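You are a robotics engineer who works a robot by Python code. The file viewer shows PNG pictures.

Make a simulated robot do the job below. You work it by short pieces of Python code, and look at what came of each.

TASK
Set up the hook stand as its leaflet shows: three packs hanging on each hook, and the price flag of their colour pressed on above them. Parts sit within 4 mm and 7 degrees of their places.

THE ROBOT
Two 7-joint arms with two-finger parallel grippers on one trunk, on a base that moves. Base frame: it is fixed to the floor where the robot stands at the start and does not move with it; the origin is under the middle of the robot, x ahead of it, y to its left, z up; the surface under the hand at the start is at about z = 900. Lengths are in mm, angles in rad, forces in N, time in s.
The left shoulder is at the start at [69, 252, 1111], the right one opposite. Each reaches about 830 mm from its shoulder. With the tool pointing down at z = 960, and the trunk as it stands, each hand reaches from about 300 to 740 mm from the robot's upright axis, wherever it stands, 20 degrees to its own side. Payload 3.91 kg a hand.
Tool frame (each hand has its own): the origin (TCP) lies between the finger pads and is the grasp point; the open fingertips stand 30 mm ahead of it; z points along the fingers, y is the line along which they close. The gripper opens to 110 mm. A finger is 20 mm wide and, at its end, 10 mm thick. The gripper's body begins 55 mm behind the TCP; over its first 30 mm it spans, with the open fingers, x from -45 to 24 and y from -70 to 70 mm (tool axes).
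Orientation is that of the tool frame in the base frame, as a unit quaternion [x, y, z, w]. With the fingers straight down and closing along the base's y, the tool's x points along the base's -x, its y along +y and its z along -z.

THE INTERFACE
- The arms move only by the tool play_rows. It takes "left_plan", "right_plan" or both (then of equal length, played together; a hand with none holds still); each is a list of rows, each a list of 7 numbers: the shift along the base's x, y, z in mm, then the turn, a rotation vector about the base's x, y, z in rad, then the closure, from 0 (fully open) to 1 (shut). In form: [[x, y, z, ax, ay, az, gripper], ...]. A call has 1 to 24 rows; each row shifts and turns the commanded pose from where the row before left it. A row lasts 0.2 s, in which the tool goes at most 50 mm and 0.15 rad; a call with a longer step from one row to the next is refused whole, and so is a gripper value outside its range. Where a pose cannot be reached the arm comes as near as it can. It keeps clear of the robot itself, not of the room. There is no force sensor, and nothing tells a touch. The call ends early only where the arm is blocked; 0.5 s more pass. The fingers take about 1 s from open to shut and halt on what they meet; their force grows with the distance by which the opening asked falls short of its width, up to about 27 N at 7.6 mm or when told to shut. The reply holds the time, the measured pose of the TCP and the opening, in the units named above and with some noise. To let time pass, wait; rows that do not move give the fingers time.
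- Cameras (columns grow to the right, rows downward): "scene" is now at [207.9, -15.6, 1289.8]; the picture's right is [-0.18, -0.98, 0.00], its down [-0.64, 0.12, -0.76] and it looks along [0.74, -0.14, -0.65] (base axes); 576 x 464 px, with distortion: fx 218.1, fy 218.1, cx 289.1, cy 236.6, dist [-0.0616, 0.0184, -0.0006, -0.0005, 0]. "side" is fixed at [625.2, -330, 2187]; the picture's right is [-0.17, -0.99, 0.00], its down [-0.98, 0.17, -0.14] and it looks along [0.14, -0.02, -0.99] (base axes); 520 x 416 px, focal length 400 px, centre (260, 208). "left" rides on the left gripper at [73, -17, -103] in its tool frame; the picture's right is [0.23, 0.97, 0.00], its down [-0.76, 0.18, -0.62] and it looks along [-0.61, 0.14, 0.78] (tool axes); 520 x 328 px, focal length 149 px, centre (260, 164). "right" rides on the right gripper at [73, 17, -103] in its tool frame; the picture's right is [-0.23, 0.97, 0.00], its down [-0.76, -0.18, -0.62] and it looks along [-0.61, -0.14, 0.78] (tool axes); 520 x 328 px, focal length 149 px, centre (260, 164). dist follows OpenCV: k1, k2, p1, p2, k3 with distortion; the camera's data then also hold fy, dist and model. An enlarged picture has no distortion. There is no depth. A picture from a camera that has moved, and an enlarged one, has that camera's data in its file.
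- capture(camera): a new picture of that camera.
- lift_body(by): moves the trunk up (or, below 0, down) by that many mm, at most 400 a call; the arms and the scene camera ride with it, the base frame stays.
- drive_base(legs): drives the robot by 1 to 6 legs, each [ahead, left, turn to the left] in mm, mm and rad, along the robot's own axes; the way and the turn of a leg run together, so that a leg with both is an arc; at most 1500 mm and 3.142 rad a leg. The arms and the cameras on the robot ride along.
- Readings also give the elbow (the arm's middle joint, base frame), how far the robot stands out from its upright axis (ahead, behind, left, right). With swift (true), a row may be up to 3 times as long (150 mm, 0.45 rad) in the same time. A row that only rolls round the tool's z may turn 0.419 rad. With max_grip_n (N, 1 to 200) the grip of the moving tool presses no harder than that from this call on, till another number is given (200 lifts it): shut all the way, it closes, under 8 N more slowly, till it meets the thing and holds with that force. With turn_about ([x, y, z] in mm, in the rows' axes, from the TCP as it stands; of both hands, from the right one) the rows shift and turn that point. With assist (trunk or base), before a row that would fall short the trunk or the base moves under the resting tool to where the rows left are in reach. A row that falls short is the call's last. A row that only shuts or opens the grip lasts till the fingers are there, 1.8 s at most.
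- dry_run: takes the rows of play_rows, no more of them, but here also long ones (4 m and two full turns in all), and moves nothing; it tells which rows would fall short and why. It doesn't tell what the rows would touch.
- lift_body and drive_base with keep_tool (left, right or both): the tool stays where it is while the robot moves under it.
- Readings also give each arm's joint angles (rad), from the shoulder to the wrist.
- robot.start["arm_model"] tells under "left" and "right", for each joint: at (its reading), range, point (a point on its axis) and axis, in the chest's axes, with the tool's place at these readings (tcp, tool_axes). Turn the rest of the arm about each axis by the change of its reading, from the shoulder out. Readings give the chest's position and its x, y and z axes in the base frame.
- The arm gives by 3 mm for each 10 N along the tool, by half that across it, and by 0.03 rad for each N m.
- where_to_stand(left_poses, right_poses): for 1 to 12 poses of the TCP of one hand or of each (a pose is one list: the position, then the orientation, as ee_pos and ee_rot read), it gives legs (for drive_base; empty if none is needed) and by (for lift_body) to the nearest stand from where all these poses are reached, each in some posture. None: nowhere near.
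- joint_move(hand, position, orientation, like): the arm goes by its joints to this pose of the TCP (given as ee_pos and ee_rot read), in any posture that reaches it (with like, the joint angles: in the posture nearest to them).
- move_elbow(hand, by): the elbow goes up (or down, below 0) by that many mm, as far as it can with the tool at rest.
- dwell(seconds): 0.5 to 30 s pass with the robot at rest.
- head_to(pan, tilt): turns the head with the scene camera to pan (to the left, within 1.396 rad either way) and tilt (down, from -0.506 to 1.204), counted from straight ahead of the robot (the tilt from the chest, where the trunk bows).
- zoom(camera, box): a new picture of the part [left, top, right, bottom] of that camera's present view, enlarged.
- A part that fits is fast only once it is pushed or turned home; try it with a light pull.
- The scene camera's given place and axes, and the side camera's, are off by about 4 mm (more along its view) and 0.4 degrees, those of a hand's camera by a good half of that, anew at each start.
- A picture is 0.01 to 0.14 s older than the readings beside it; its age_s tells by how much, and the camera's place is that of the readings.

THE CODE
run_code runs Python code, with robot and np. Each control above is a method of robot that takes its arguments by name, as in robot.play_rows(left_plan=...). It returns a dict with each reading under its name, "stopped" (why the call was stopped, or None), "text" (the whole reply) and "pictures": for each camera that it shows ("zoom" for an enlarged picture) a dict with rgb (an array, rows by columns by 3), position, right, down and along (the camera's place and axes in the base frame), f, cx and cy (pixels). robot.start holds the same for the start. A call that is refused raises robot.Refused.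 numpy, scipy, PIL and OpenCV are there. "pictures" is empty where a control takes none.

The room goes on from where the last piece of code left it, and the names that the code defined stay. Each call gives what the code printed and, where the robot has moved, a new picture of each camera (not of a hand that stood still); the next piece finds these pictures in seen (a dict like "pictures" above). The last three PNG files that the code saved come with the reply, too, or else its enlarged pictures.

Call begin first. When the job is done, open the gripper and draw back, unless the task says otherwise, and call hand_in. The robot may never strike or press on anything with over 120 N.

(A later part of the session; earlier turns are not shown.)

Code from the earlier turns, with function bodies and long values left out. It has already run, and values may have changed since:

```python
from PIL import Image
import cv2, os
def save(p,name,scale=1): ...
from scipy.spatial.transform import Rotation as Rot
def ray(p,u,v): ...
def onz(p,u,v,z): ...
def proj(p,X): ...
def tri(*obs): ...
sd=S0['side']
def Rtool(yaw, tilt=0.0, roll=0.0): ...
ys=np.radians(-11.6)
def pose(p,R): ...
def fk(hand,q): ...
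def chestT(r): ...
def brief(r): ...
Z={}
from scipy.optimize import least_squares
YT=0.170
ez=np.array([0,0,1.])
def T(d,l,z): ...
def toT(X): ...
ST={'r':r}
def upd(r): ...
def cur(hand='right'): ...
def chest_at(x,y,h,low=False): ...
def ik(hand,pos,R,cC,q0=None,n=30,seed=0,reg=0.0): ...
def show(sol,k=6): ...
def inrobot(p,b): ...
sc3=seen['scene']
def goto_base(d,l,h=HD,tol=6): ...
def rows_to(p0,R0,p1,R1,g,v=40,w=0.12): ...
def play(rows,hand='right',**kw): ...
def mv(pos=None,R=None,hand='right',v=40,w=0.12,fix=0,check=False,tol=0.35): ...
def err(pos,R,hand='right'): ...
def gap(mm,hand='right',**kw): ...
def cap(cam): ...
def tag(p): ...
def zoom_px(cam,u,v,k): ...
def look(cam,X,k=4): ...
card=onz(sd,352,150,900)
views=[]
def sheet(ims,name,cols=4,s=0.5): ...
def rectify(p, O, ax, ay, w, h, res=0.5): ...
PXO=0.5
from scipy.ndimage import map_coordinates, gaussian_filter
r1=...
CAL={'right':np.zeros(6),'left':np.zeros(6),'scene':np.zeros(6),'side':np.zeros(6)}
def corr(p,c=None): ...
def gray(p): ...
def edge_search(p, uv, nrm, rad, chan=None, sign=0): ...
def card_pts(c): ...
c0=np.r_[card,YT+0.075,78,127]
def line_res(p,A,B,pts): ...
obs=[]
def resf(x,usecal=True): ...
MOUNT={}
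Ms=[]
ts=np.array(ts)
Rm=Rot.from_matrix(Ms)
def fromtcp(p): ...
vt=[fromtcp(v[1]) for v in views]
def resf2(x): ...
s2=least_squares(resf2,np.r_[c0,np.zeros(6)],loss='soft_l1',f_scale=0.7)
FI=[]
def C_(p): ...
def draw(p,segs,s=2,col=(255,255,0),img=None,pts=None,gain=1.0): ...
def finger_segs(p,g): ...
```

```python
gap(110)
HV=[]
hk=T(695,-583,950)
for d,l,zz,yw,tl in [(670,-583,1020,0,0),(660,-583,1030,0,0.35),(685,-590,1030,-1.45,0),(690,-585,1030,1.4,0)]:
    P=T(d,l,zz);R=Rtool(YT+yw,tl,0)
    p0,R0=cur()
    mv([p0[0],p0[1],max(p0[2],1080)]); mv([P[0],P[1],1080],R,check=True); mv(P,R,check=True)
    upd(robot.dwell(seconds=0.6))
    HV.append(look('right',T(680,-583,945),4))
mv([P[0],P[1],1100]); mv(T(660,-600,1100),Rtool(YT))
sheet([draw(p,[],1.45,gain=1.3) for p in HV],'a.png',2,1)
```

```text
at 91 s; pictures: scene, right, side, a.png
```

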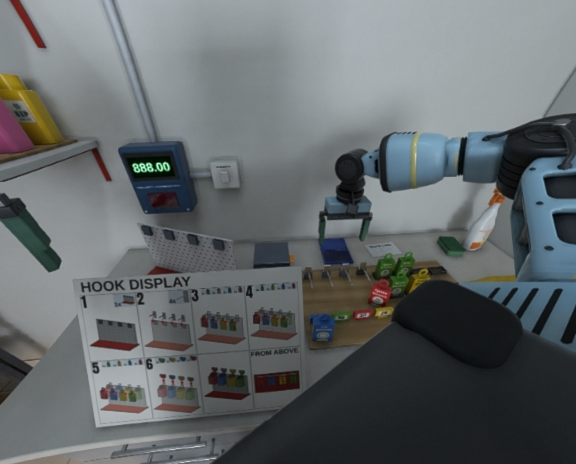

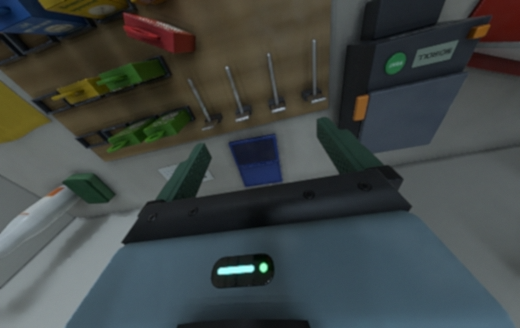

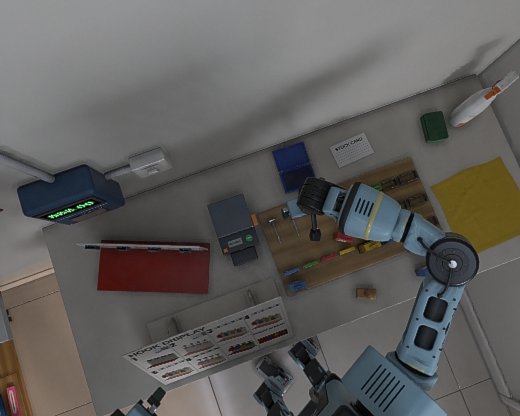

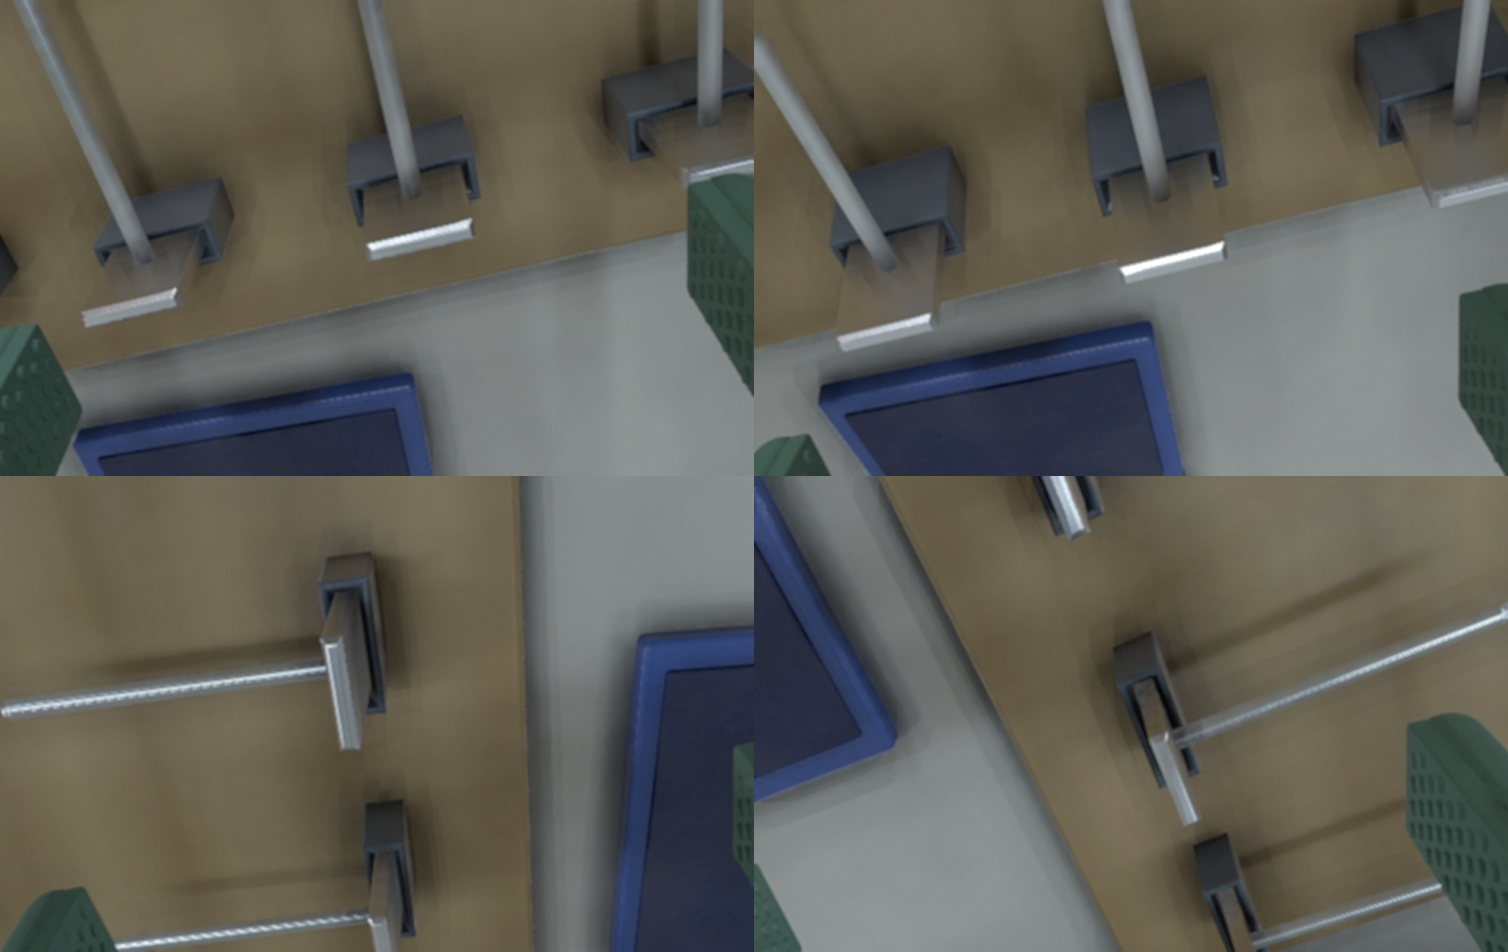

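```python
HC=[C_(p) for p in HV]
def ob(k,u,v,cams=HC,s=1.45,W=754,H=476,cols=2): return (cams[k],(u-W*(k%cols))/s,(v-H*(k//cols))/s)
for n,o in dict(
 topR=[(0,369,251),(1,1122,274),(2,350,746),(3,1161,736)],
 topL=[(0,473,228),(1,1225,250),(2,331,641),(3,1190,821)],
 root=[(0,409,192),(1,1158,196),(2,326,669)],
 hFR=[(0,349,185),(1,1091,181),(3,1166,671)],hFL=[(0,473,157),(1,1219,148),(2,321,584),(3,1198,771)],
 hBR=[(0,358,225),(1,1104,215),(2,386,711),(3,1120,686)],hBL=[(0,479,197),(1,1226,184),(2,377,580),(3,1159,787)],
 botFL=[(0,462,118),(1,1206,77),(2,325,556)],botFR=[(0,348,146),(1,1087,109),(3,1153,632)],
 tip=[(2,3,712),(3,1508,610)]).items():
    X,e=tri(*[ob(*a) for a in o]); print(n,toT(X),e)
```

```text
topR [ 674.43 -581.58  966.11] [1.41, 0.18, 1.44, 1.24]
topL [ 674.34 -561.14  966.5 ] [1.64, 0.49, 1.66, 0.75]
root [ 671.12 -571.68  949.87] [1.04, 0.55, 0.77]
hFR [ 669.6  -584.56  941.07] [1.43, 0.85, 0.72]
hFL [ 670.99 -557.81  938.72] [1.81, 0.11, 1.32, 1.27]
hBR [ 680.71 -585.02  938.53] [1.16, 0.44, 1.57, 0.91]
hBL [ 681.36 -557.68  937.37] [1.59, 0.62, 2.62, 1.25]
botFL [ 670.65 -557.22  913.98] [1.31, 0.79, 1.25]
botFR [ 670.69 -584.79  912.88] [1.13, 0.26, 0.9]
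tip [ 602.25 -573.53  950.96] [0.74, 0.74]
at 91 s; pictures: none, as the robot has not moved
```

```python
mv(T(600,-640,1270),Rtool(YT))
ims=[]
for pan,tilt in [(0.3,0.6),(1.2,0.5)]:
    upd(robot.head_to(pan=pan,tilt=tilt)); ims.append(cap('scene'))
sheet([p['rgb'] for p in ims],'a.png',2,1)
upd(robot.head_to(pan=-0.5,tilt=0.6))
brief(ST['r'])
```

```text
t 97.9 stop None base [124.2, -391.2, 0.676] chest [115.1, -394.0, 1255.9] trunk [-502.0, 12.0]
 R [698.9, -530.2, 1270.4] [-0.084, 0.996, -0.001, -0.001] gap 109.7 q [-0.106, 1.979, 0.572, 1.714, 2.009, -1.775, 0.866] elb [524.2, -772.2, 1387.3]
 L [353.2, -23.6, 1302.4] [-0.331, 0.944, 0.001, 0.001] gap 110.0 q [2.04, 0.52, -1.244, 1.656, -1.234, 2.009, -1.885] elb [107.3, 102.9, 1352.1]
at 98 s; pictures: scene, right, side, a.png
```

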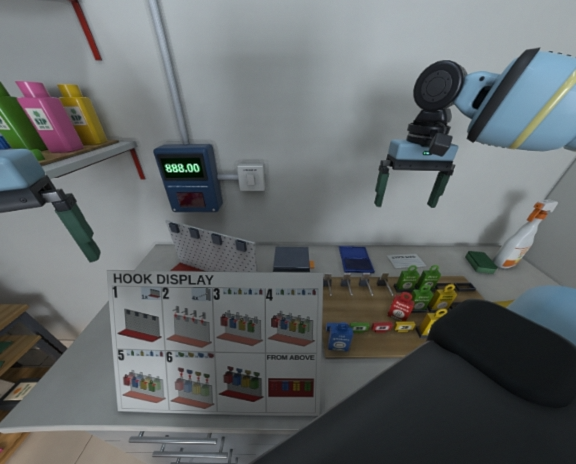

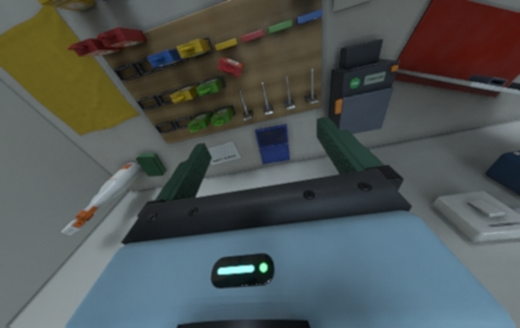

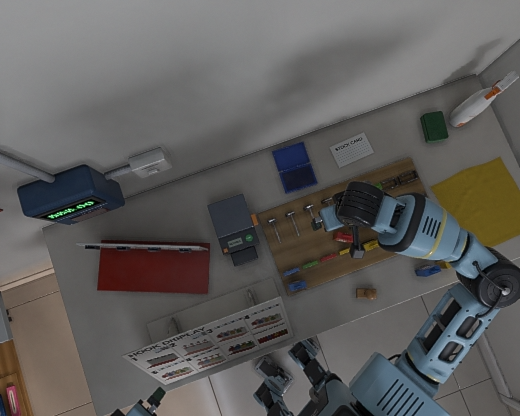

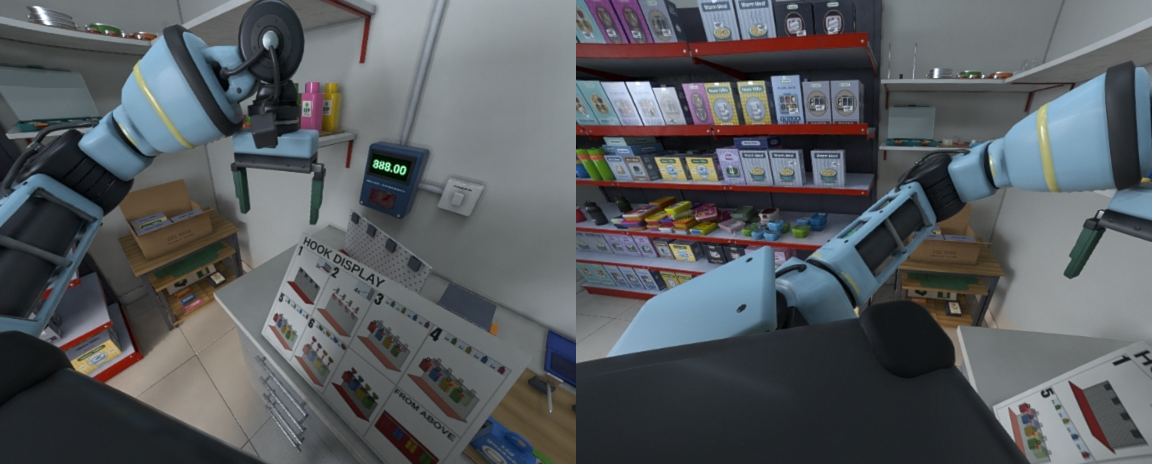

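```python
a,b=ims
print('shelf foot corner',toT(onz(a,143,356,0)),toT(onz(a,104,388,0)))
print('rack foot',toT(onz(a,173,328,0)),toT(onz(a,243,275,0)))
print('wall shelf end',toT(tri((a,356,135),(seen['scene'],137,143))[0]), toT(tri((a,348,168),(seen['scene'],143,179))[0]))
print('shelf base far', toT(onz(b,5,290,0)),toT(onz(b,75,303,0)))
```

```text
shelf foot corner [-80.32 856.88  -0.  ] [-310.52  808.75    0.  ]
rack foot [149.34 930.51   0.  ] [ 847.65 1039.47    0.  ]
wall shelf end [ 969.59  157.32 1304.16] [ 861.    106.85 1207.46]
shelf base far [-2965.89   865.81     0.  ] [-2093.32   816.42     0.  ]
at 98 s; pictures: none, as the robot has not moved
```

```python
r=goto_base(55,75)
brief(r)
pz=look('scene',[720,0,1080],3)
```

```text
base T [49.6 80.9] hd 0.505 stopped None t 102.6
t 102.6 stop None base [35.2, 88.1, 0.675] chest [26.6, 83.3, 1255.5] trunk [-505.0, 9.0]
 R [612.5, -50.8, 1269.6] [-0.085, 0.996, -0.002, -0.002] gap 109.7 q [-0.106, 1.979, 0.572, 1.714, 2.009, -1.775, 0.866] elb [439.4, -295.8, 1388.8]
 L [263.0, 455.2, 1301.7] [-0.333, 0.943, 0.0, 0.001] gap 110.0 q [2.04, 0.52, -1.244, 1.656, -1.234, 2.009, -1.885] elb [18.4, 580.1, 1353.7]
at 103 s; pictures: scene, right, left, side, 217_zoom.png
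```

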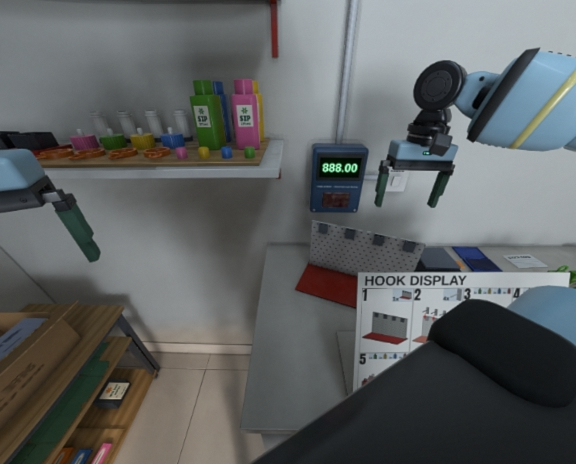

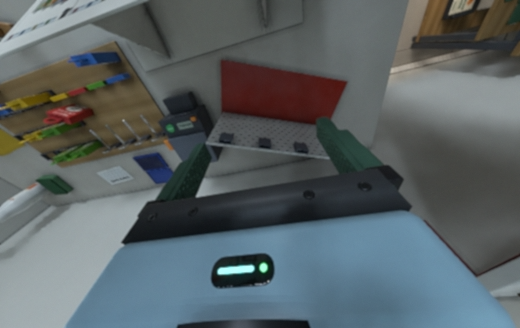

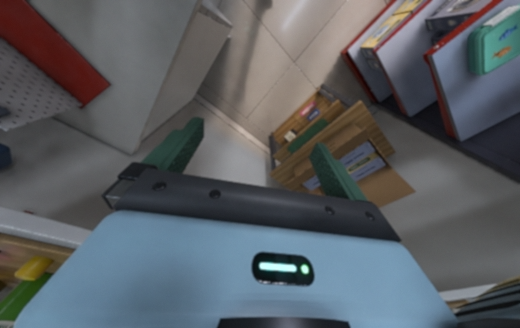

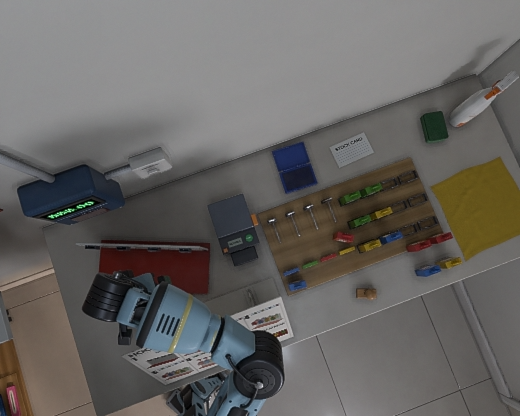

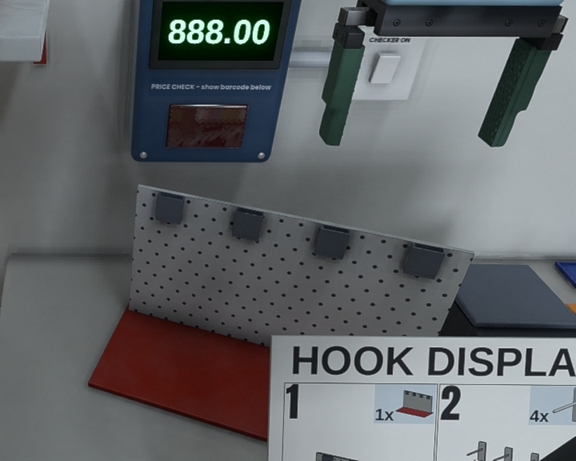

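```python
sc4=seen['scene']
print('shelf corner',toT(onz(sc4,279,168,1304)),toT(onz(sc4,285,140,1304)))
print('checker TL,TR,BR',toT(tri((sc4,313,145),(sc3,140,135))[0]),toT(tri((sc4,368,149),(sd,88,167))[0]),toT(tri((sc4,313,145),(sd,17,188))[0]))
def Sframe(O,yaw):
    f=np.array([np.cos(yaw),np.sin(yaw),0]); u=np.array([-np.sin(yaw),np.cos(yaw),0]); return lambda a,b,c: np.array(O)+a*f+b*u+c*ez
TL=np.array([763.2,155.1,1095.3]); SF=Sframe(TL,ys)
SV=[]
for a,b,c,yw in [(-40,-41,70,0),(-40,-127,70,0),(-40,-213,70,0),(-40,-299,70,0),(-60,-170,120,0)]:
    P=SF(a,b,c);R=Rtool(ys+yw)
    if not SV: mv([P[0],P[1],1230],R,check=True)
    mv(P,R,check=True); upd(robot.dwell(seconds=0.6))
    SV.append((look('right',SF(0,b,-15),5),look('right',SF(0,b,-50),2)))
    print(ST['r']['right_joint angles'],toT(ST['r']['right_elbow']))
sheet([draw(p[0],[],1.45,gain=1.3) for p in SV[:4]],'a.png',2,1)
save(SV[4][1],'b.png',2)
```

```text
shelf corner [ 650.52  121.67 1304.  ] [ 983.03  116.8  1304.  ]
checker TL,TR,BR [ 748.54   37.8  1346.89] [ 891.53 -144.56 1300.49] [ 900.83   25.29 1304.68]
[-0.827, 2.456, 0.766, 1.14, 2.143, -1.419, 1.112] [ 485.29 -186.8  1384.8 ]
[-0.654, 2.231, 0.682, 1.391, 2.051, -1.429, 1.126] [ 456.39 -267.67 1383.2 ]
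[-0.428, 1.974, 0.581, 1.574, 1.908, -1.522, 1.098] [ 413.93 -344.8  1359.9 ]
[-0.194, 1.677, 0.562, 1.665, 1.689, -1.768, 1.031] [ 377.28 -400.5  1290.2 ]
[-0.449, 2.126, 0.644, 1.518, 2.018, -1.559, 1.154] [ 424.05 -309.5  1396.3 ]
at 113 s; pictures: scene, right, side, a.png, b.png
```

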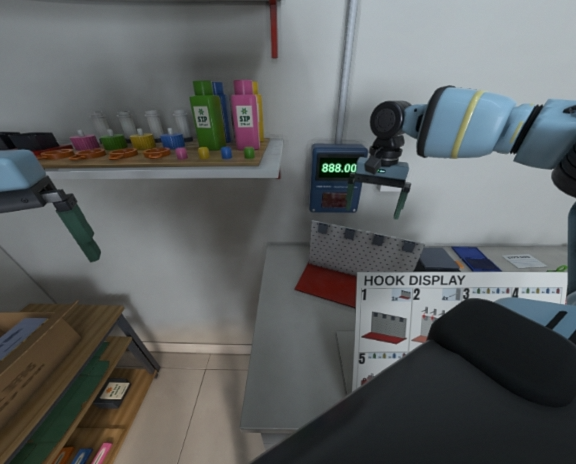

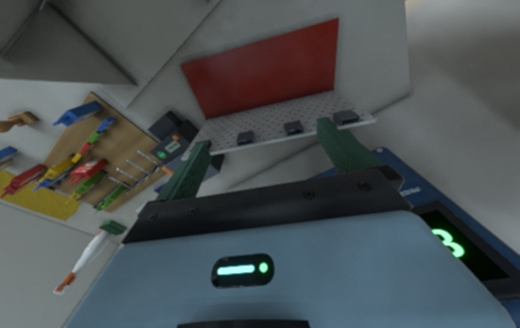

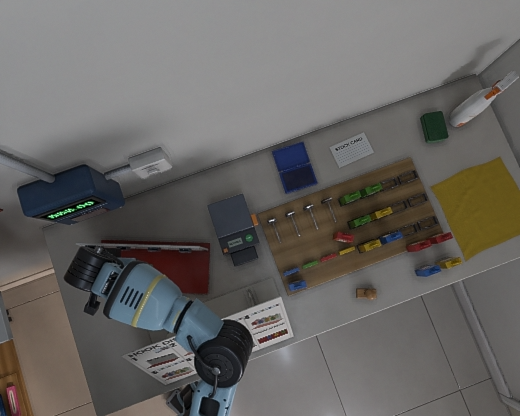

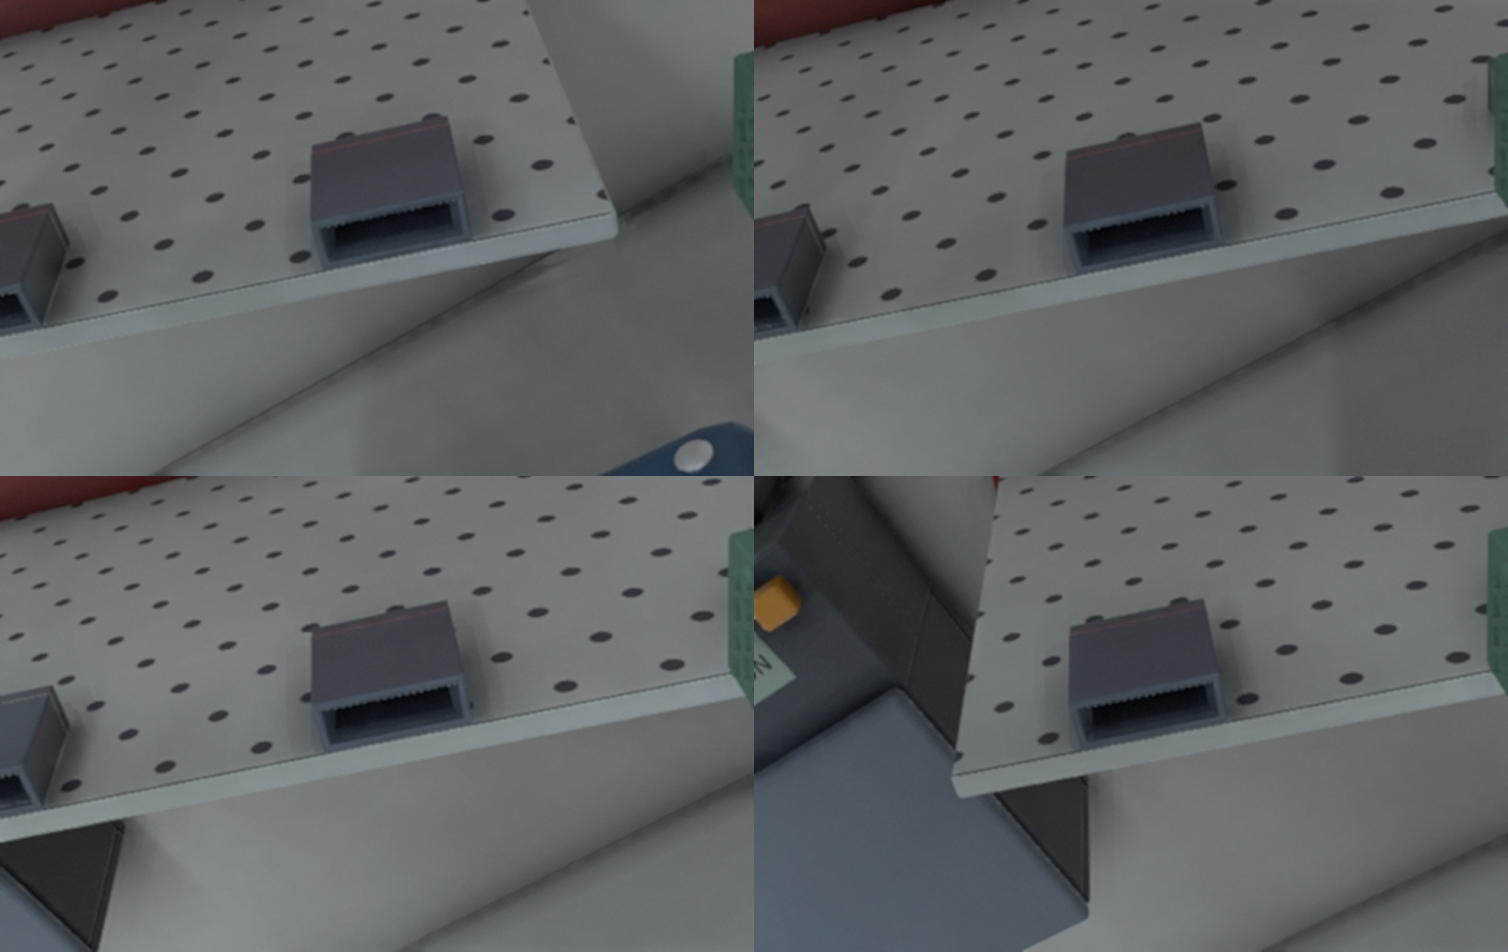

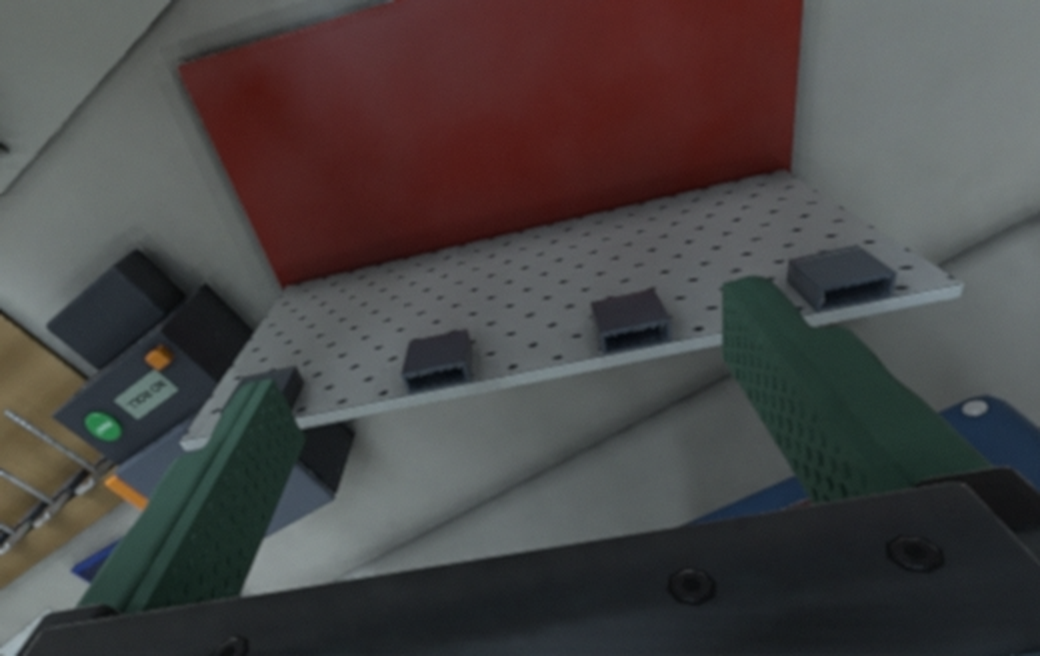

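```python
SC=[C_(p[0]) for p in SV[:4]]
# (view,u,v, socket, side(+1 left), front(1)/back(0), bottom)
pts=[(0,312,223,0,-1,1,0),(0,461,192,0,1,1,0),(0,326,266,0,-1,0,0),(0,469,237,0,1,0,0),(0,313,146,0,-1,1,1),(0,447,117,0,1,1,1),
(1,1064,227,1,-1,1,0),(1,1215,196,1,1,1,0),(1,1079,271,1,-1,0,0),(1,1223,243,1,1,0,0),(1,1066,153,1,-1,1,1),(1,1201,124,1,1,1,1),
(2,312,704,2,-1,1,0),(2,463,674,2,1,1,0),(2,326,749,2,-1,0,0),(2,470,721,2,1,0,0),(2,312,629,2,-1,1,1),(2,448,602,2,1,1,1),
(3,1069,704,3,-1,1,0),(3,1219,674,3,1,1,0),(3,1083,747,3,-1,0,0),(3,1226,719,3,1,0,0),(3,1071,627,3,-1,1,1),(3,1205,601,3,1,1,1),
(0,21,289,1,1,1,0),(0,43,326,1,1,0,0),(0,52,205,1,1,1,1),(0,69,243,1,1,0,1),(1,779,292,2,1,1,0),(1,797,330,2,1,0,0),(1,809,209,2,1,1,1),(1,825,247,2,1,0,1),(2,22,769,3,1,1,0),(2,44,806,3,1,0,0),(2,54,687,3,1,1,1),(2,70,725,3,1,0,1)]
def rs(x):
    F=Sframe(x[:3],x[3]); pit,W,D,H=x[4:8]; o=[]
    for k,u,v,si,sd_,fr,bt in pts:
        c,uu,vv=ob(k,u,v,SC); o.append(proj(c,F(-D*fr,(1.5-si)*pit+sd_*W/2,-H*bt))[0]-[uu,vv])
    return np.concatenate(o)
s=least_squares(rs,np.r_[SF(0,-170,0),ys,86,27,10,28]); print(s.x,np.degrees(s.x[3]),np.sqrt(np.mean(s.fun**2)))
SP=s.x.copy(); F=Sframe(SP[:3],SP[3])
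def toS(X,SPx=None):
    q=SP if SPx is None else SPx
    return Rot.from_euler('z',-q[3]).apply(np.array(X)-q[:3])
def onplane(p,u,v,O,n):
    o,d=ray(p,u,v); return o+d*((np.array(O)-o)@n)/(d@n)
fS=F(1,0,0)-F(0,0,0); uS=F(0,1,0)-F(0,0,0)
print([toS(onplane(*ob(*a,SC),SP[:3],fS)) for a in[(0,612,211),(3,953,775)]],[toS(onz(*ob(*a,SC),SP[2])) for a in[(0,617,234),(3,960,797)]])
def dots(p):
    g=cv2.cvtColor(np.asarray(p['rgb']),cv2.COLOR_RGB2GRAY).astype(np.float32)
    bg=cv2.morphologyEx(g,cv2.MORPH_CLOSE,np.ones((21,21),np.uint8)); d=1-g/np.maximum(bg,1)
    n,lab,st,ce=cv2.connectedComponentsWithStats((d>0.25).astype(np.uint8)); out=[]
    for i in range(1,n):
        x,y,w,h,a=st[i]
        if a<10 or a>900 or w>45 or h>45 or x<2 or y<2 or x+w>g.shape[1]-2 or y+h>g.shape[0]-2: continue
        if a<0.45*w*h*0.8: continue
        ring=cv2.dilate((lab==i).astype(np.uint8),np.ones((9,9),np.uint8))-cv2.dilate((lab==i).astype(np.uint8),np.ones((5,5),np.uint8))
        rv=g[ring>0]
        if rv.std()>0.1*rv.mean(): continue
        yy,xx=np.nonzero(lab==i); wt=d[yy,xx]-0.2; out.append([(xx*wt).sum()/wt.sum()+0.5,(yy*wt).sum()/wt.sum()+0.5,a])
    return np.array(out).reshape(-1,3)
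for k in (0,3):
    D_=dots(SC[k]); q=np.array([toS(onplane(SC[k],u,v,SP[:3],fS))[1:] for u,v,a in D_]); q=q[np.lexsort((q[:,0],-np.round(q[:,1]/5)))]
    print(q[:22].round(1).tolist())
```

```text
[ 727.88   -4.69 1093.59   -0.2    85.66   28.05    9.79   31.24] -11.412831752057311 1.3189851786856632
[array([  0.  , 168.28,   1.25]), array([  -0.  , -168.98,    0.32])] [array([  5.94, 169.03,   0.  ]), array([   5.58, -169.3 ,    0.  ])]
[[99.4, 1.3], [69.4, -5.7], [89.4, -5.5], [109.4, -5.3], [79.3, -21.5], [99.3, -21.4], [159.1, -21.0], [89.3, -37.5], [149.1, -37.0], [69.3, -37.6], [59.3, -53.8], [79.3, -53.6], [99.2, -53.4], [159.0, -52.8], [49.1, -69.9], [69.2, -69.7], [89.2, -69.5], [109.2, -69.3], [129.2, -69.1], [149.0, -68.9], [167.6, -68.8], [39.0, -86.0]]
[[-149.8, -6.1], [-90.4, -6.0], [-70.6, -6.0], [-159.8, -22.0], [-100.3, -21.9], [-80.5, -21.9], [-149.9, -38.0], [-90.5, -37.8], [-70.7, -37.8], [-160.0, -53.9], [-100.4, -53.7], [-80.6, -53.7], [-60.9, -53.6], [-150.2, -69.8], [-130.3, -69.7], [-110.4, -69.6], [-90.6, -69.6], [-70.8, -69.6], [-51.1, -69.5], [-160.1, -85.8], [-140.3, -85.7], [-120.4, -85.7]]
at 113 s; pictures: none, as the robot has not moved
```

```python
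def W_(a,b=None,c=None):
    X=np.array(a,float) if b is None else np.array([a,b,c],float)
    return SP[:3]+Rot.from_euler('z',SP[3]).apply(X)
DOT=np.array([[0,u+(10 if j%2==0 else 0),-6-16*j] for j in range(11) for u in range(-180,181,20) if abs(u+(10 if j%2==0 else 0))<165],float)
def shift(p,x,ctr):
    Rd=Rot.from_rotvec(x[3:]/1000); q=dict(p); q['position']=ctr+Rd.apply(p['position']-ctr)+x[:3]
    for k in('right','down','along'): q[k]=Rd.apply(p[k])
    if 'tcp' in p: q['tcp']=(ctr+Rd.apply(p['tcp'][0]-ctr)+x[:3],Rd*p['tcp'][1])
    return q
def loc(ps,verbose=True,sr=2.5,x0=None):
    cs=[C_(p) for p in ps]; ctr=cs[0]['tcp'][0] if 'tcp' in cs[0] else cs[0]['position']
    Ds=[p.setdefault('_dots',dots(p)) for p in ps]; DW=W_(DOT); fS=W_(1,0,0)-W_(0,0,0)
    # coarse search for the in-plane shift
    q=np.array([toS(onplane(c,u,v,SP[:3],fS))[1:] for c,D_ in zip(cs,Ds) for u,v,a in D_])
    q=q[(np.abs(q[:,0])<170)&(q[:,1]<0)&(q[:,1]>-130)]
    best=(-1,0,0)
    for du in np.arange(-7,7.1,1):
        for dz in np.arange(-9,9.1,1):
            dd=np.linalg.norm(q[:,None]+[du,dz]-DOT[None,:,1:],axis=2).min(1); sc_=np.exp(-dd**2/4).sum()
            if sc_>best[0]: best=(sc_,du,dz)
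    x=np.r_[W_(0,best[1],best[2])-W_(0,0,0),0,0,0]
    for thr in (3.5,2,1.5):
        M=[]
        for c,D_ in zip(cs,Ds):
            c2=shift(c,x,ctr); m=[]
            for u,v,a in D_:
                s_=toS(onplane(c2,u,v,SP[:3],fS)); dd=np.linalg.norm(DOT-s_,axis=1); i=dd.argmin()
                if dd[i]<thr: m.append((i,u,v))
            M.append(np.array(m).reshape(-1,3))
        def rf(x):
            o=[(proj(shift(c,x,ctr),DW[m[:,0].astype(int)])-m[:,1:]).ravel()/0.35 for c,m in zip(cs,M) if len(m)]
            return np.r_[np.concatenate(o),x[:3]/5,x[3:]/sr]
        s=least_squares(rf,x,loss='soft_l1'); x=s.x
    if verbose: print(' loc n',[len(m) for m in M],'rms px %.2f'%(0.35*np.sqrt(np.mean(s.fun[:-6]**2))),'dS',Rot.from_euler('z',-SP[3]).apply(x[:3]),'rot',Rot.from_euler('z',-SP[3]).apply(x[3:]).round(1))
    return [shift(c,x,ctr) for c in cs]
SL=[loc([p[0]])[0] for p in SV[:4]]
SL2=[loc(list(p),sr=30)[0] for p in SV[:4]]
def rs(x):
    u0,pit,W,D,H,z0,f0=x; o=[]
    for k,u,v,si,sd_,fr,bt in pts:
        c,uu,vv=ob(k,u,v,SL); o.append(proj(c,W_(-D*fr+f0*(1-fr),u0+(1.5-si)*pit+sd_*W/2,z0-H*bt))[0]-[uu,vv])
    return np.r_[np.concatenate(o),f0*3]
s=least_squares(rs,[0,86,27,10,28,0,0]); print(s.x,np.sqrt(np.mean(s.fun**2)))
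```

```text
loc n [52] rms px 0.05 dS [-0.65  0.44  0.12] rot [ 1.9 -1.5  5.3]
 loc n [65] rms px 0.06 dS [-0.92 -0.55  1.19] rot [ 2.3 -1.3  5.3]
 loc n [67] rms px 0.06 dS [-1.54 -0.72  0.47] rot [ 2.2 -4.4  6.9]
 loc n [36] rms px 0.06 dS [-1.12 -0.32  1.64] rot [ 3.8 -1.7  3.1]
 loc n [52, 7] rms px 0.06 dS [-0.65  0.42  0.13] rot [ 2.  -1.4  5.4]
 loc n [65, 18] rms px 0.07 dS [-0.91 -0.57  1.18] rot [ 2.4 -1.2  5.4]
 loc n [67, 29] rms px 0.08 dS [-1.55 -0.74  0.48] rot [ 2.3 -4.4  7. ]
 loc n [36, 20] rms px 0.07 dS [-1.12 -0.33  1.62] rot [ 3.9 -1.8  3.1]
[ 0.02 85.96 28.18 10.18 31.19  0.05 -0.28] 0.8838876315620992
at 113 s; pictures: none, as the robot has not moved
```

```python
SP[:3]=W_(1.05,0.3,-0.85); SP[3]-=0.005
fS=W_(1,0,0)-W_(0,0,0); uS=W_(0,1,0)-W_(0,0,0); YS=SP[3]
SL=[loc([p[0]])[0] for p in SV[:4]]
SU=[129,43,-43,-129]
ims=[]
for k in (0,2):
    im=rectify(SL[k],W_(-5,SU[k],0),-uS,-fS,40,24,0.05); im=np.clip(im*1.8,0,255).astype(np.uint8)
    for t_ in range(0,800,20): im[:8 if t_%100 else 20,t_]=(255,255,0)
    for t_ in range(0,480,20): im[t_,:8 if (t_-240)%100 else 20]=(255,255,0)
    ims.append(im)
sheet(ims,'a.png',2,0.9)
upd(robot.head_to(pan=-0.6,tilt=0.45))
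ph=look('scene',W_(0,80,-20),6); phc=loc([ph])[0]
save(ph,'b.png',1.3)
```

```text
loc n [52] rms px 0.05 dS [ 1.01  0.92 -0.73] rot [ 1.9 -1.4  0.4]
 loc n [65] rms px 0.06 dS [ 0.33 -0.06  0.34] rot [ 2.3 -1.3  0.3]
 loc n [67] rms px 0.06 dS [-0.75 -0.23 -0.38] rot [ 2.2 -4.4  1.9]
 loc n [36] rms px 0.06 dS [-0.74  0.16  0.79] rot [ 3.9 -1.7 -1.6]
 loc n [102] rms px 0.03 dS [ 3.03  2.94 -1.54] rot [-1.7 -2.7  5.1]
at 114 s; pictures: scene, side, a.png, b.png
```

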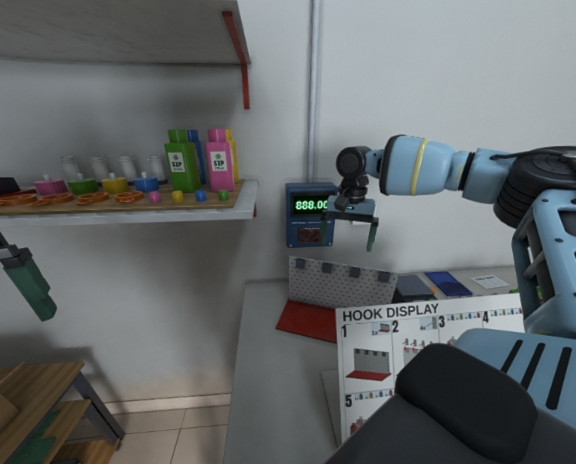

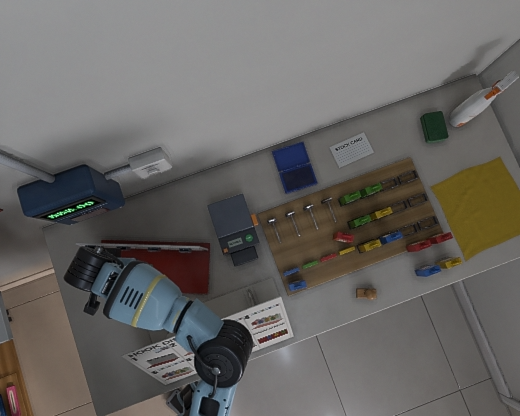

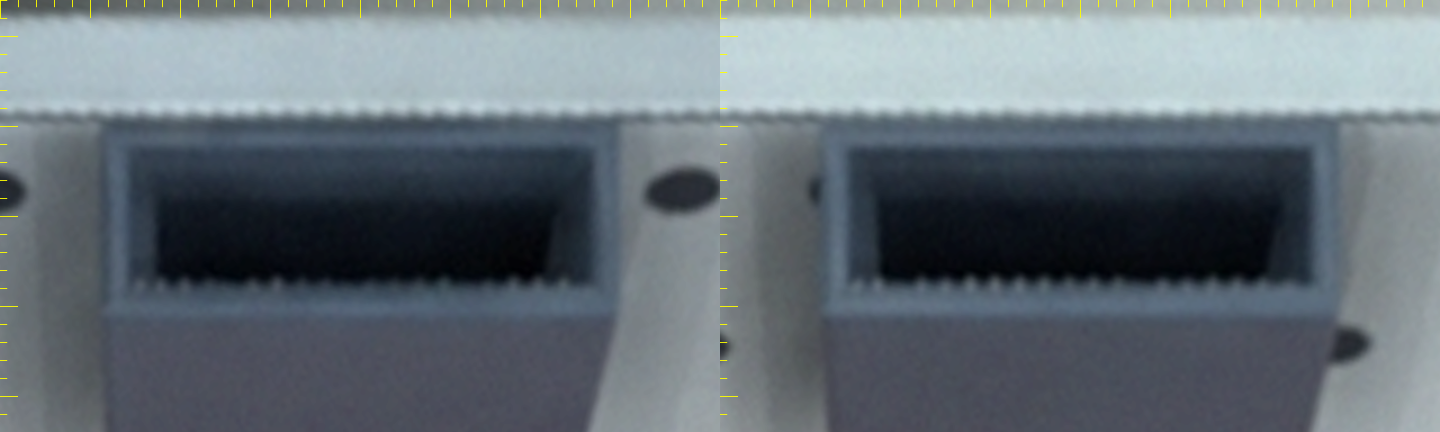

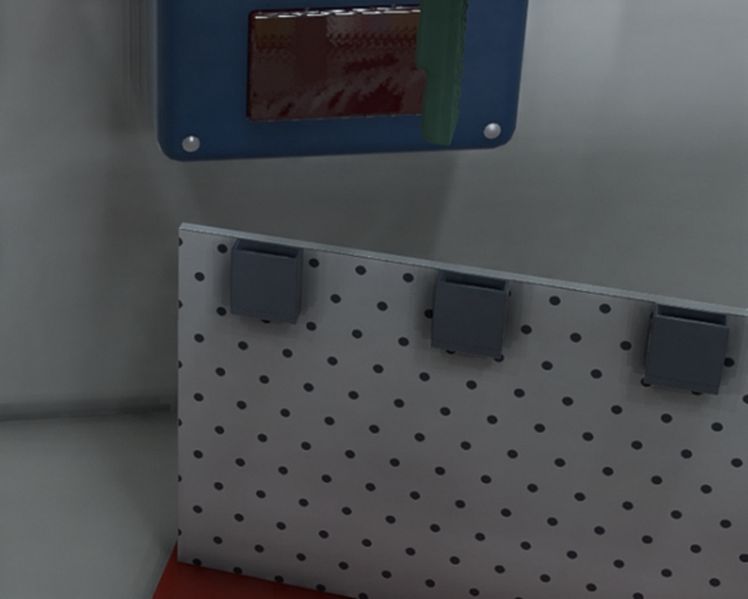

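```python
SP[2]+=0.6; DOT[:,2]-=0.6
# leaflet plane from its four corners in the square-on head picture
cor=np.array([(130.8,267.3),(347.2,268.6),(342.3,408),(141,409.3)])
def rl(x):
    Rl=Rot.from_euler('zy',[0,0])*Rot.from_euler('z',x[3])*Rot.from_euler('y',x[4]); w,h=x[5],x[6]
    P=x[:3]+Rl.apply([[0,w/2,0],[0,-w/2,0],[0,-w/2,-h],[0,w/2,-h]])
    return np.r_[(proj(sc3,P)-cor).ravel(),(x[2]-1162)*0.3,(P[3,2]-904)*0.1]
s=least_squares(rl,[500,-165,1162,YT,0.5,420,300]); print(s.x,s.fun); LF=s.x
Rl=Rot.from_euler('z',LF[3])*Rot.from_euler('y',LF[4]); ax=Rl.apply([0,-1,0]); ay=Rl.apply([0,0,-1]); nL=Rl.apply([1,0,0])
pa=Z['above']; O=onplane(pa,282,240,LF[:3],nL)
im=rectify(pa,O,ax,ay,100,50,0.07); im=np.clip(im*2.0,0,255).astype(np.uint8); Image.fromarray(im).save('a.png'); print(im.shape)
g=im.astype(float).sum(2)
from scipy.signal import find_peaks
for nm,prof in (('col',g[:,545:570].mean(1)),('col2',g[:,850:875].mean(1)),('row',g[305:320].mean(0)),('row2',g[480:520].mean(0))):
    pk,_=find_peaks(-prof,prominence=18); print(nm,pk)
```

```text
[ 500.32 -161.18 1162.15    0.17    0.54  424.31  301.  ] [-0.18  0.84 -0.53 -0.8   0.58  0.74  0.19 -0.73  0.05 -0.07]
(714, 1428, 3)
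col [ 64 125 152 190 214 249 260 292 325 336 369 400 413 447 649]
col2 [ 62 126 152 174 192 216 232 248 261 293 310 326 338 369 401 415 447 652]
row [  20   62  136  222  240  325  457  543  561  647  779  805  866  881  923  970 1101 1124 1186 1204 1290 1363 1394]
row2 [  22   61 1362 1383]
at 114 s; pictures: a.png
```

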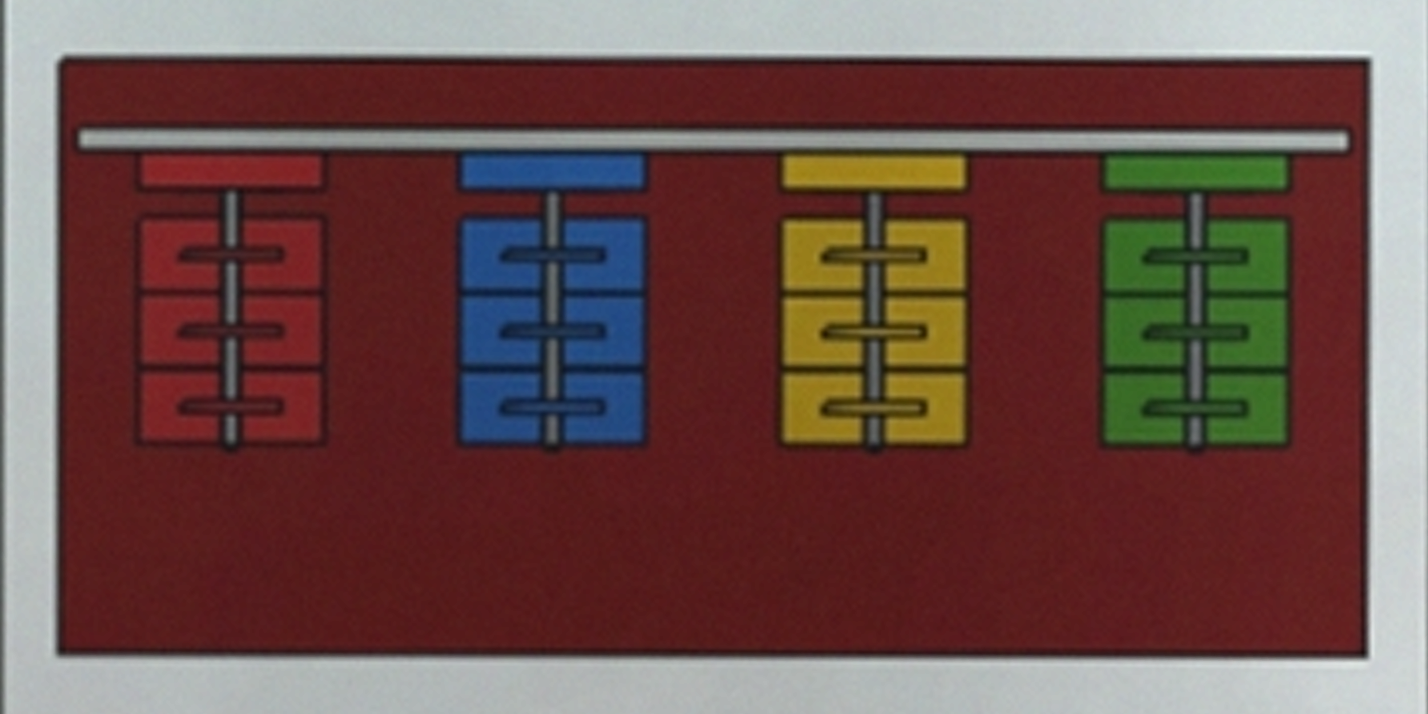

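```python
print('printer',toT(tri((sd,208,203),(sc3,288,245))[0]),toT(tri((sd,243,194),(sc3,320,245))[0]),toT(tri((sd,254,219),(sc3,325,260))[0]))
PF=[-27.8,-48.3,-68.7]
def base_l(): return toT([*ST['r']['robot x, y, heading'][:2],0])[1]
def travel(yaw=None,z=1265):
    P,R=cur(); R1=Rtool(YT if yaw is None else yaw)
    if P[2]<z-5: mv([P[0],P[1],min(z,max(P[2]+1,1200))])
    mv(T(610,base_l()-235,z),R1)
travel()
goto_base(55,-400)
upd(robot.head_to(pan=-0.55,tilt=0.62))
gap(40)
mv(T(660,-523,1100),Rtool(YT),check=True)
mv(T(670,-523,1025),Rtool(YT),check=True,fix=1); upd(robot.dwell(seconds=0.5))
p=look('right',T(645,-523,950),3); c=C_(p)
def hook_segs(O,R,L=54,peg=(-75,0,-15)):
    f=lambda *a: np.array(O)+R.apply(a)
    S=[]
    for zz in(0,-L):
        q=[f(x,y,zz) for x,y in[(-2,-11),(-2,11),(2,11),(2,-11)]]; S+=[(q[i],q[(i+1)%4]) for i in range(4)]
    S+=[(f(-2,y,0),f(-2,y,-L)) for y in(-11,11)]+[(f(-2,0,-16),f(*peg))]
    return S
Image.fromarray(draw(c,hook_segs(T(674.4,-521.4,966.3),Rot.from_euler('z',YT),28),2,gain=1.3)).save('a.png')
brief(ST['r'])
```

```text
printer [ 788.48 -342.41  977.95] [ 777.56 -454.43  985.77] [ 693.93 -460.55  987.18]
base T [  56.6 -394.8] hd 0.504 stopped None t 120.0
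t 125.5 stop None base [122.6, -379.8, 0.674] chest [115.6, -383.1, 1250.5] trunk [-502.0, 12.0]
 R [747.8, -400.5, 1024.3] [-0.081, 0.997, 0.001, 0.002] gap 39.4 q [-0.826, 2.227, 0.628, 1.599, 1.927, -1.107, 0.955] elb [600.2, -639.4, 1343.3]
 L [348.5, -14.0, 1302.4] [-0.333, 0.943, 0.0, 0.001] gap 110.0 q [2.068, 0.518, -1.23, 1.662, -1.225, 2.019, -1.871] elb [104.3, 113.2, 1347.6]
at 126 s; pictures: scene, right, left, side, a.png
```

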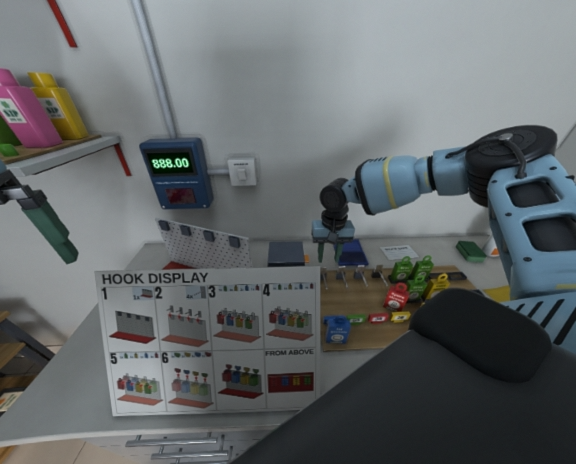

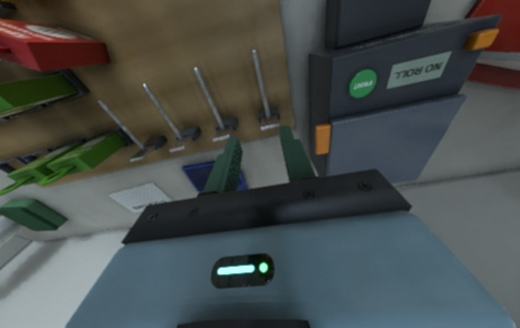

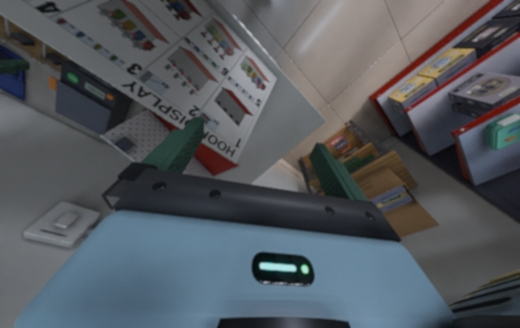

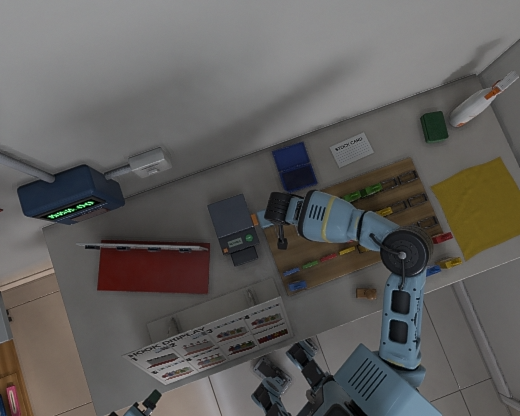

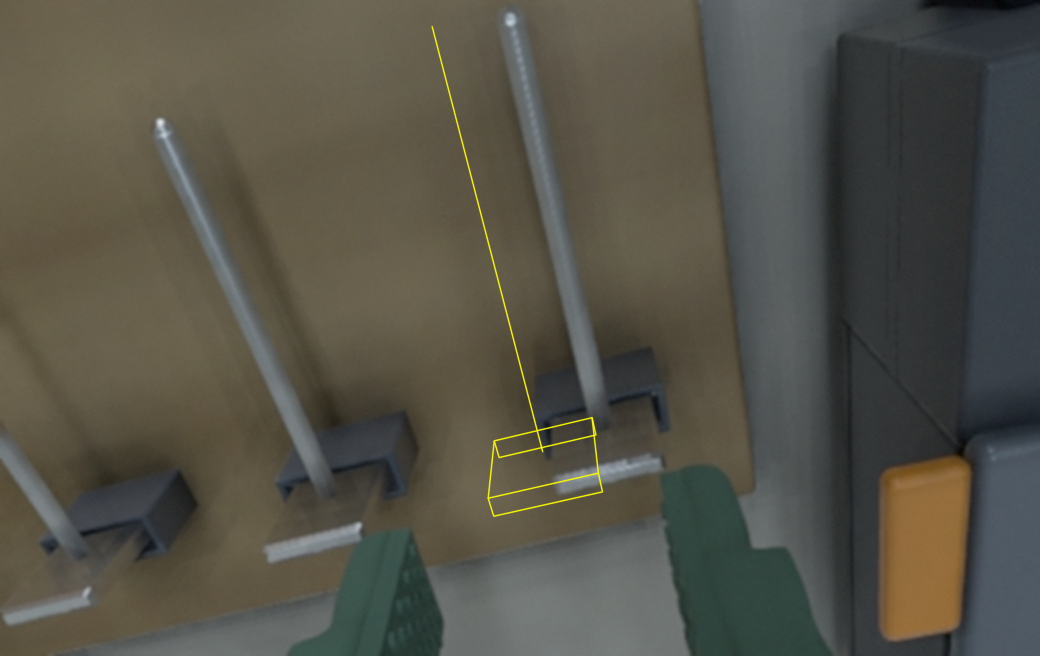

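```python
for n,uv,zz in [('h1 top',(610,473),966.3),('h1 tip',(510,11),951),('h1 root',(596,421),950),('h2 top',(314,542),966.3),('h2 tip',(159,120),951),('h2 root',(324,488),950),('h3 top',(47,607),966.3)]:
    print(n,toT(onz(c,uv[0]/2,uv[1]/2,zz)))
```

```text
h1 top [ 672.9  -508.22  966.3 ]
h1 tip [ 600.47 -508.98  951.  ]
h1 root [ 668.68 -509.32  950.  ]
h2 top [ 673.28 -569.27  966.3 ]
h2 tip [ 600.59 -569.49  951.  ]
h2 root [ 669.27 -568.76  950.  ]
h3 top [ 674.28 -630.51  966.3 ]
at 126 s; pictures: none, as the robot has not moved
```

```python
Rg=Rtool(YT+0.008)
gap(34)
Pg=T(673.3,-508.4,966.3+30-17)
mv(Pg+[0,0,28],Rg,fix=2,check=True); print(err(Pg+[0,0,28],Rg))
mv(Pg,Rg,v=10,fix=1); upd(robot.dwell(seconds=0.5)); print(err(Pg,Rg))
p=look('right',T(655,-508,950),3); c=C_(p)
Image.fromarray(draw(c,hook_segs(T(673,-508.3,966.3),Rot.from_euler('z',YT+.008),28,(-72.5,0,-15.3)),2,gain=1.3)).save('a.png')
```

```text
(array([-0.61,  0.06,  0.3 ]), array([0., 0., 2.]))
(array([-0.31,  0.76,  0.5 ]), array([ 0.,  0., -8.]))
at 130 s; pictures: scene, right, side, a.png
```

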